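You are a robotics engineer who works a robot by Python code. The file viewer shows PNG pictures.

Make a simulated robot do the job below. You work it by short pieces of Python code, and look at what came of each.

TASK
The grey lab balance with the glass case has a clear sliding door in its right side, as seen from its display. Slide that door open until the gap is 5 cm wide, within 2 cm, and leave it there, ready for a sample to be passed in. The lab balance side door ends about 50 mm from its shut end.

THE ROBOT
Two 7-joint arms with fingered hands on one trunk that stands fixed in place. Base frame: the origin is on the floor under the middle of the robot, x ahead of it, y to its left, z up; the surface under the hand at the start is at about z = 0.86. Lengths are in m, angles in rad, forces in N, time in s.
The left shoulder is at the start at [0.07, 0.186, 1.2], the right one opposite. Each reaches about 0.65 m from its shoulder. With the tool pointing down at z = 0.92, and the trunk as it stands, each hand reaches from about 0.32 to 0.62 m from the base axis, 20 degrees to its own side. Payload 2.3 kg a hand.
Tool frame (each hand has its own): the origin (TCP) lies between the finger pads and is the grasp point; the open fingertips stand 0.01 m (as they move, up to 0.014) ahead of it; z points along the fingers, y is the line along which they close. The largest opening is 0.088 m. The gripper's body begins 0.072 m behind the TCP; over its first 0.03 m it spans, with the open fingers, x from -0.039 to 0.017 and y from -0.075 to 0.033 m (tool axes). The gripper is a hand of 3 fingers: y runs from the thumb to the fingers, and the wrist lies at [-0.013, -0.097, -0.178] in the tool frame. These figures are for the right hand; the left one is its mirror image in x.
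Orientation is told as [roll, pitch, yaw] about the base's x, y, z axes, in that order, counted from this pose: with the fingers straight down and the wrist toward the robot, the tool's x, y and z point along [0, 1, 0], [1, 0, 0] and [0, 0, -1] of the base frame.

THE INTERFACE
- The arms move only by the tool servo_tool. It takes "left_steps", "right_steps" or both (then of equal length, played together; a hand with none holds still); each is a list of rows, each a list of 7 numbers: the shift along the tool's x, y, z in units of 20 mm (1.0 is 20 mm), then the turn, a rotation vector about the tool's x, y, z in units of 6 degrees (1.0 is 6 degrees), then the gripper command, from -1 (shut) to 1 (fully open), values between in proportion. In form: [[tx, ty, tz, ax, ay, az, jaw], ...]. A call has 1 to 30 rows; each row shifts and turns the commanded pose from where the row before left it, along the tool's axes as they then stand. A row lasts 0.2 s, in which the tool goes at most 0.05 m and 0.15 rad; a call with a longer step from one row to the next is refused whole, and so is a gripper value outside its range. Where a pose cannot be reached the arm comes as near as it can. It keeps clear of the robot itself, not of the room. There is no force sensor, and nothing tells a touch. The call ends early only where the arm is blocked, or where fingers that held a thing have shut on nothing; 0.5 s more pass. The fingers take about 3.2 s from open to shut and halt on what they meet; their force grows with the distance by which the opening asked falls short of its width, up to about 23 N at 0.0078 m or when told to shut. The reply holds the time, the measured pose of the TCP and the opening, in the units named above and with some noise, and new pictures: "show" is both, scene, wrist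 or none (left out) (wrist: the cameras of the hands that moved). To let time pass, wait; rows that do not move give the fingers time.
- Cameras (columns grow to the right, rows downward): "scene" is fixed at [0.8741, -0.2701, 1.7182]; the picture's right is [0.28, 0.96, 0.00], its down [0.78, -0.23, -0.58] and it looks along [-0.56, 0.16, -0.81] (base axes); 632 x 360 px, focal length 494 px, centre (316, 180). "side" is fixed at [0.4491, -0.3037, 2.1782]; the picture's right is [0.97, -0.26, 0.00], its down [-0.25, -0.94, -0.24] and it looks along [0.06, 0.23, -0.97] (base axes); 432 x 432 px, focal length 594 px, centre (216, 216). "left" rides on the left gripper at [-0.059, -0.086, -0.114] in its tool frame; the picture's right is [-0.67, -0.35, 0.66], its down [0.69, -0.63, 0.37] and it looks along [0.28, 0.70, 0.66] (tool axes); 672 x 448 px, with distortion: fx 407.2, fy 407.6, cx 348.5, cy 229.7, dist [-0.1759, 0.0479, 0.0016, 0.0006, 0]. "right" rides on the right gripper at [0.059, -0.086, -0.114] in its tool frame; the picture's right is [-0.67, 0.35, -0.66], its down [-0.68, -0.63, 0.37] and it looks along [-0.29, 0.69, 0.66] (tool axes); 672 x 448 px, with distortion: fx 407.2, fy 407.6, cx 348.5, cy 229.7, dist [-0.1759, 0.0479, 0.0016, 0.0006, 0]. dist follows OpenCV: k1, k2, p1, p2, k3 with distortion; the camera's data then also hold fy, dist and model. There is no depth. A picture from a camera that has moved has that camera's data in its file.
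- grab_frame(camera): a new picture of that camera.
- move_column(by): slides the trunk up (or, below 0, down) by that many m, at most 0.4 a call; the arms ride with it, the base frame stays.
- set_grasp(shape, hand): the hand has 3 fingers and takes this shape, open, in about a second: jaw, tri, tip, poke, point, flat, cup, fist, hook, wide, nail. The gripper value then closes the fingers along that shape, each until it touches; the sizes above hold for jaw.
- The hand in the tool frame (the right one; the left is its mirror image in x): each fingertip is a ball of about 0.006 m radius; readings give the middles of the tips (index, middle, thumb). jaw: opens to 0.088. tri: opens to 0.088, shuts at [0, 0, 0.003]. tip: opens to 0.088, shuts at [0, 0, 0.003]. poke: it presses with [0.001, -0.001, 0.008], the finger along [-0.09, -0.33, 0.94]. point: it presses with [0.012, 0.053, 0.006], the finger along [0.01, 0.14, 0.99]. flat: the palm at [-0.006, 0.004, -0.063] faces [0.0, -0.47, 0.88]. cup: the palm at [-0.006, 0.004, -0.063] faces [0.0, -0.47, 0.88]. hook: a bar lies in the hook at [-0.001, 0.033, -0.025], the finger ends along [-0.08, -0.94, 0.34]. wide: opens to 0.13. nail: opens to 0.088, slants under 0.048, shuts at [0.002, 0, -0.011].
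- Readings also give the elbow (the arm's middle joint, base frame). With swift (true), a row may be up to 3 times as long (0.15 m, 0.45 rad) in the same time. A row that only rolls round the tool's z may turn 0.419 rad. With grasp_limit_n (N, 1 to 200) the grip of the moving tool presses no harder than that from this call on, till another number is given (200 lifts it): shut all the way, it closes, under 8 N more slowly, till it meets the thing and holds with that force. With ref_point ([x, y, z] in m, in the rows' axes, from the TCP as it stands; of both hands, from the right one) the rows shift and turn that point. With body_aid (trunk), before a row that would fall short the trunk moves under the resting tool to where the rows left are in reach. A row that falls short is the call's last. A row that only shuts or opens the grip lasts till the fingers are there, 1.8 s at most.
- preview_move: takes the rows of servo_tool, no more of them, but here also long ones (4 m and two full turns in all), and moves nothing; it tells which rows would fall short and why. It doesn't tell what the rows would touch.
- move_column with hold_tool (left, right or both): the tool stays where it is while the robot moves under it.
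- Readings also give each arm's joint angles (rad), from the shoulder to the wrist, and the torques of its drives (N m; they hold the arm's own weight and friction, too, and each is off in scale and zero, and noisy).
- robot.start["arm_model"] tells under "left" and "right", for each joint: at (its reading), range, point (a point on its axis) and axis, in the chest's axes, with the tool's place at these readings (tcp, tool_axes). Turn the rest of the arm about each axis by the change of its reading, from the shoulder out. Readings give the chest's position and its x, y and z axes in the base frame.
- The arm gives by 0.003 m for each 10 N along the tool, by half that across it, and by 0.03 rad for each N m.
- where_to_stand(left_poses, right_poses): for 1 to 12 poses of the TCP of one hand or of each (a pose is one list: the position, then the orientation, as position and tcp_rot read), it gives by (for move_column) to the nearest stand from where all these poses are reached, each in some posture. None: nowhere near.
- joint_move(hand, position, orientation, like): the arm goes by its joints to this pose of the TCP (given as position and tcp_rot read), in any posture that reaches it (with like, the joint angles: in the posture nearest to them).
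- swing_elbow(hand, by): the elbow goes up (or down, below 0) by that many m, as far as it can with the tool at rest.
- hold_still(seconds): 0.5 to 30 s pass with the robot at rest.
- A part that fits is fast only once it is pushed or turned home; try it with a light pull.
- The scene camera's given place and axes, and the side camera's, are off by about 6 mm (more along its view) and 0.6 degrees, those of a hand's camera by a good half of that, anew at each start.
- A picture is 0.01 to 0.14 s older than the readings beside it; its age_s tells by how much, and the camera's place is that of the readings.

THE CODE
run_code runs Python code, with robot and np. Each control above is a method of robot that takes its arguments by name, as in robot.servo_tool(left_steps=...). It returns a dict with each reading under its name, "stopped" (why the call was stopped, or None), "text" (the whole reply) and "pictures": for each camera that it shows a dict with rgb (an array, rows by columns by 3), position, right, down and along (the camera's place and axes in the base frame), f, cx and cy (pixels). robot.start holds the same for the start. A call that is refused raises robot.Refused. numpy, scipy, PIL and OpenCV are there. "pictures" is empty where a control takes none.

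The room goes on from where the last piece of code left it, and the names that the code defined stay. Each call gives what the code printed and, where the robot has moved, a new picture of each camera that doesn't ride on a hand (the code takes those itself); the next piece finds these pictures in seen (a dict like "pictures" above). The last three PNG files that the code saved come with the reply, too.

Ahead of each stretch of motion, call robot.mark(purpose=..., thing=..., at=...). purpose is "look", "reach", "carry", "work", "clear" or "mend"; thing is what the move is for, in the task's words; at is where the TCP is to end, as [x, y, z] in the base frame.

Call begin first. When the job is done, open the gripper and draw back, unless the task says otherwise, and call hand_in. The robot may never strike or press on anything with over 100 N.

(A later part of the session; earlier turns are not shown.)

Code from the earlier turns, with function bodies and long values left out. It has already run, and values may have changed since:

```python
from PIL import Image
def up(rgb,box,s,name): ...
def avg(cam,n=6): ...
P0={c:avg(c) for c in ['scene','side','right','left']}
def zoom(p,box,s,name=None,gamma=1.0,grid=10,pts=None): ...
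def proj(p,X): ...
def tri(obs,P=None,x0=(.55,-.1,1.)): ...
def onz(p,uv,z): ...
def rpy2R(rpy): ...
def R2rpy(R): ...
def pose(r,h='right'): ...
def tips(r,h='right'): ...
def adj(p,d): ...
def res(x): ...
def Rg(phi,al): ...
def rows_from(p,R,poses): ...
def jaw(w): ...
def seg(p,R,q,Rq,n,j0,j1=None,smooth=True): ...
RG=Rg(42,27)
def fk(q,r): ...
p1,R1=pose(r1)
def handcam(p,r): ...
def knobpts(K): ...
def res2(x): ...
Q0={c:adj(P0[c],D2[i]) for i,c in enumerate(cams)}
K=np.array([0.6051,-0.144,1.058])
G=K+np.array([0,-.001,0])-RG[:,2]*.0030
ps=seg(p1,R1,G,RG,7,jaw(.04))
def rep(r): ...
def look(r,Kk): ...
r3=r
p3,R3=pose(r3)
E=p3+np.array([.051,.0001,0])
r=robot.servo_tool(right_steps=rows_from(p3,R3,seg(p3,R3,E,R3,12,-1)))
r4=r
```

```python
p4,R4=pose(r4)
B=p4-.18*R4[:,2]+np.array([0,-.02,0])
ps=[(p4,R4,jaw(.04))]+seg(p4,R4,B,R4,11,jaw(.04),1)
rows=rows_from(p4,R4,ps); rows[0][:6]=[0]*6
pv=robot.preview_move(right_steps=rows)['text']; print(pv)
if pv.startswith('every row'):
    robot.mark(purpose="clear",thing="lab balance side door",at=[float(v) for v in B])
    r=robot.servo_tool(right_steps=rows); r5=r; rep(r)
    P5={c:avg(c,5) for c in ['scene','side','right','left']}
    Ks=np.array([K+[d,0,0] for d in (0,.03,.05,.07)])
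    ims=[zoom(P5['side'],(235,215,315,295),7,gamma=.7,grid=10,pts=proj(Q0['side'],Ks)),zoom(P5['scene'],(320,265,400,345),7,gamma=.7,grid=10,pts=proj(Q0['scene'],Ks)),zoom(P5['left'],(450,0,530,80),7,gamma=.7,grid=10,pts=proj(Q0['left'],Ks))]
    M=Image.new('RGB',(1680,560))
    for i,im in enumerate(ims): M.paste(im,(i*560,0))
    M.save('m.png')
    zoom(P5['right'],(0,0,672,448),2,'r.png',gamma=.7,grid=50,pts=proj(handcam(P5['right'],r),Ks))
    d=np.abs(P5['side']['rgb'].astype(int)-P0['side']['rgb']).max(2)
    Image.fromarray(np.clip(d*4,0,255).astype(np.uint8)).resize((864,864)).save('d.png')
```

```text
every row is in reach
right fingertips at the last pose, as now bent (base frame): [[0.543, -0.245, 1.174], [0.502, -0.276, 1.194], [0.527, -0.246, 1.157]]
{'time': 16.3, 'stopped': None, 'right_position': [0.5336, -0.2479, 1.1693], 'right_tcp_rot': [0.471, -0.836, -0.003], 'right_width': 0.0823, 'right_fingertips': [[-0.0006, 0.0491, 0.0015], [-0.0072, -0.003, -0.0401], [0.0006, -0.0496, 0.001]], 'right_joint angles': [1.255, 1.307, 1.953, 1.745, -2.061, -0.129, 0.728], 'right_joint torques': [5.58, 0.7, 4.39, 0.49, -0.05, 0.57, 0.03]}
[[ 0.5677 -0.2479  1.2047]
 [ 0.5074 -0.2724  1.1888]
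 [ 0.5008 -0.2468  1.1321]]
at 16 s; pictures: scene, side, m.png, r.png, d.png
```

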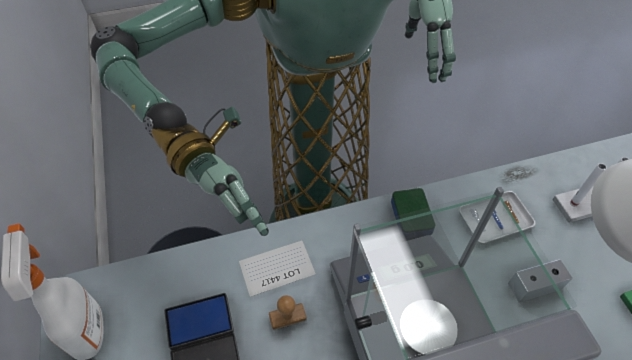

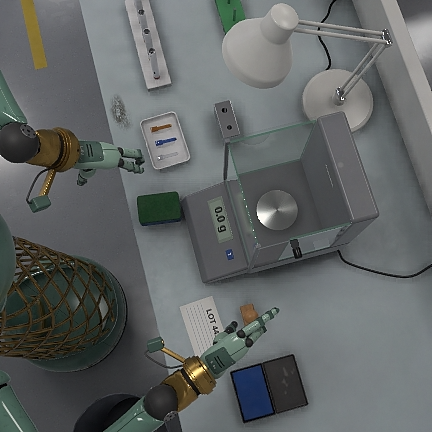

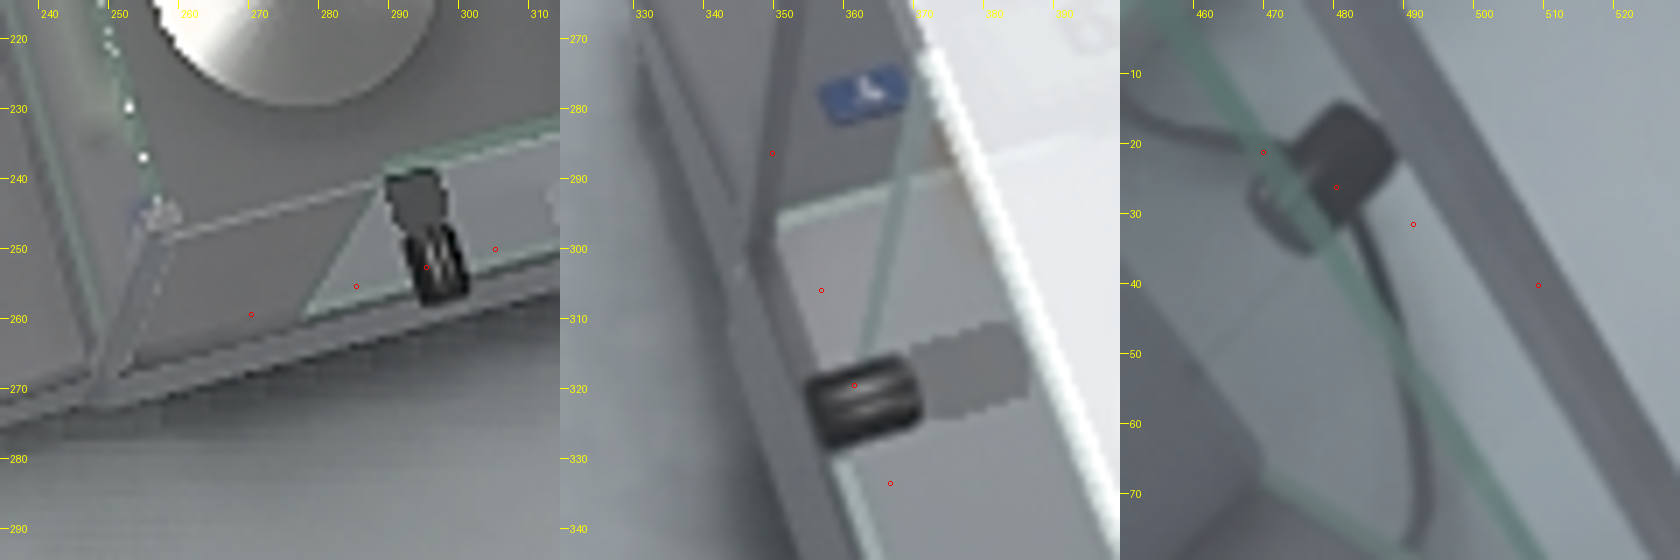

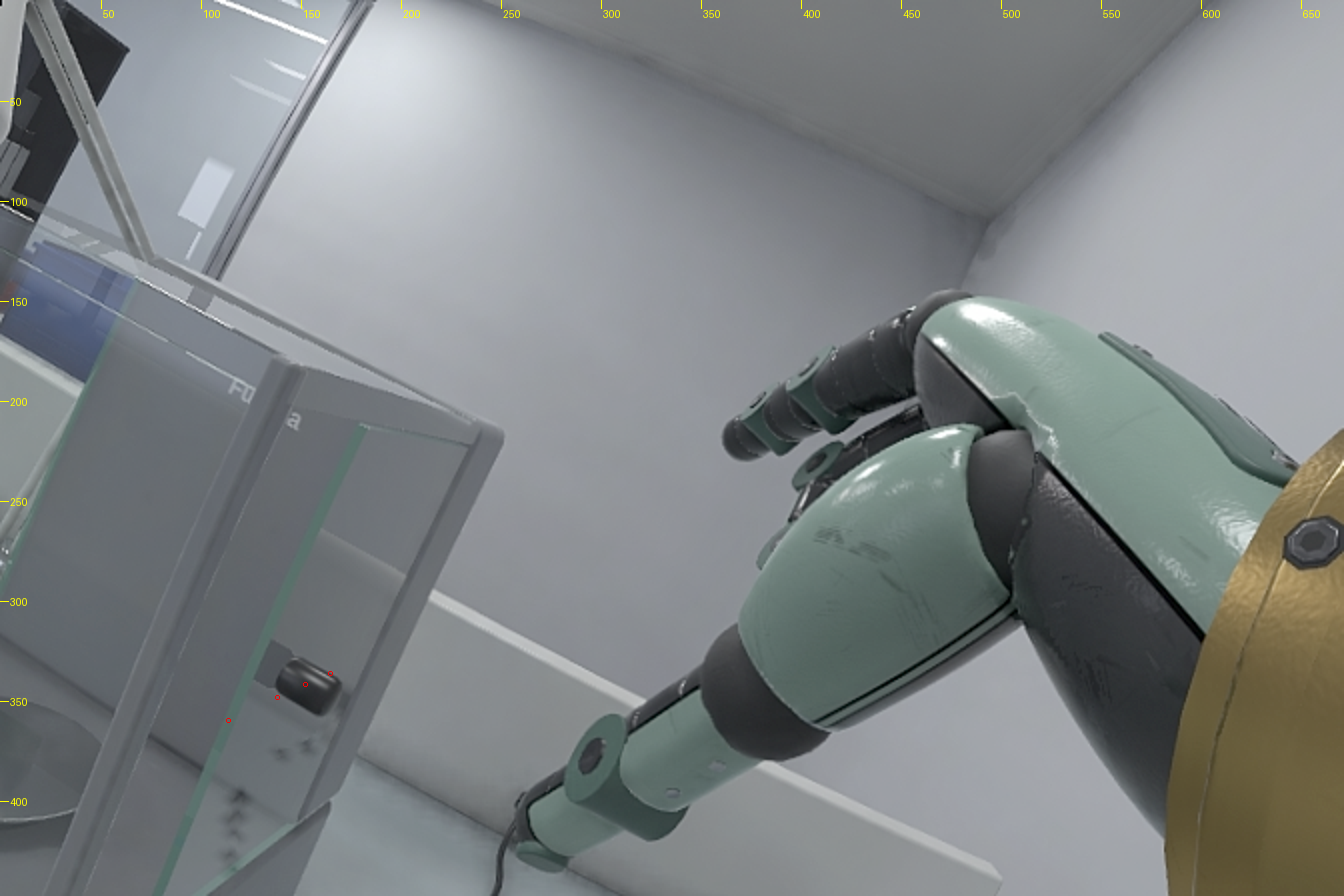

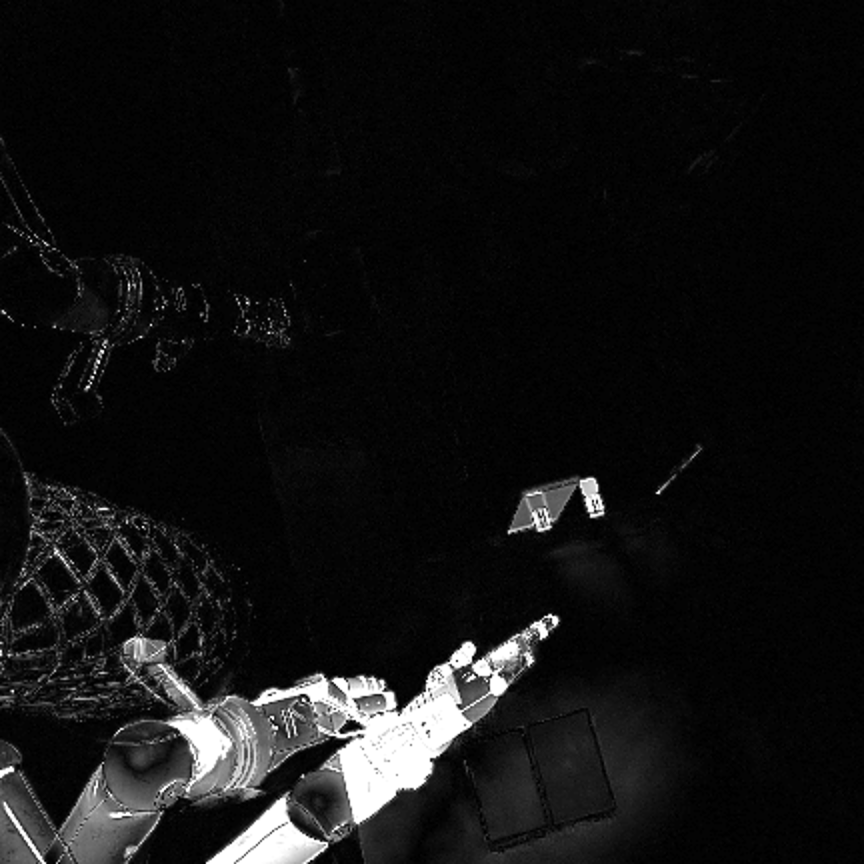

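```python
Q5=dict(Q0); Q5['right']=handcam(P5['right'],r5)
k,e=tri(dict(side=(296.9,252.2),scene=(362.8,322.1),left=(478.7,24.8),right=(154,342.7)),Q5); print(k,e,k-K)
print(onz(Q0['side'],(277.3,260),.945)-onz(Q0['side'],(251,267),.945))
```

```text
[ 0.6586 -0.1441  1.0571] [ 0.2  0.2 -0.4  0.1  0.3  1.1  0.4 -0.6] [ 0.0535 -0.0001 -0.0009]
[0.0577 0.     0.    ]
at 16 s; pictures: none, as the robot has not moved
```

Request:
hand_in()

```text
Handed in.
```

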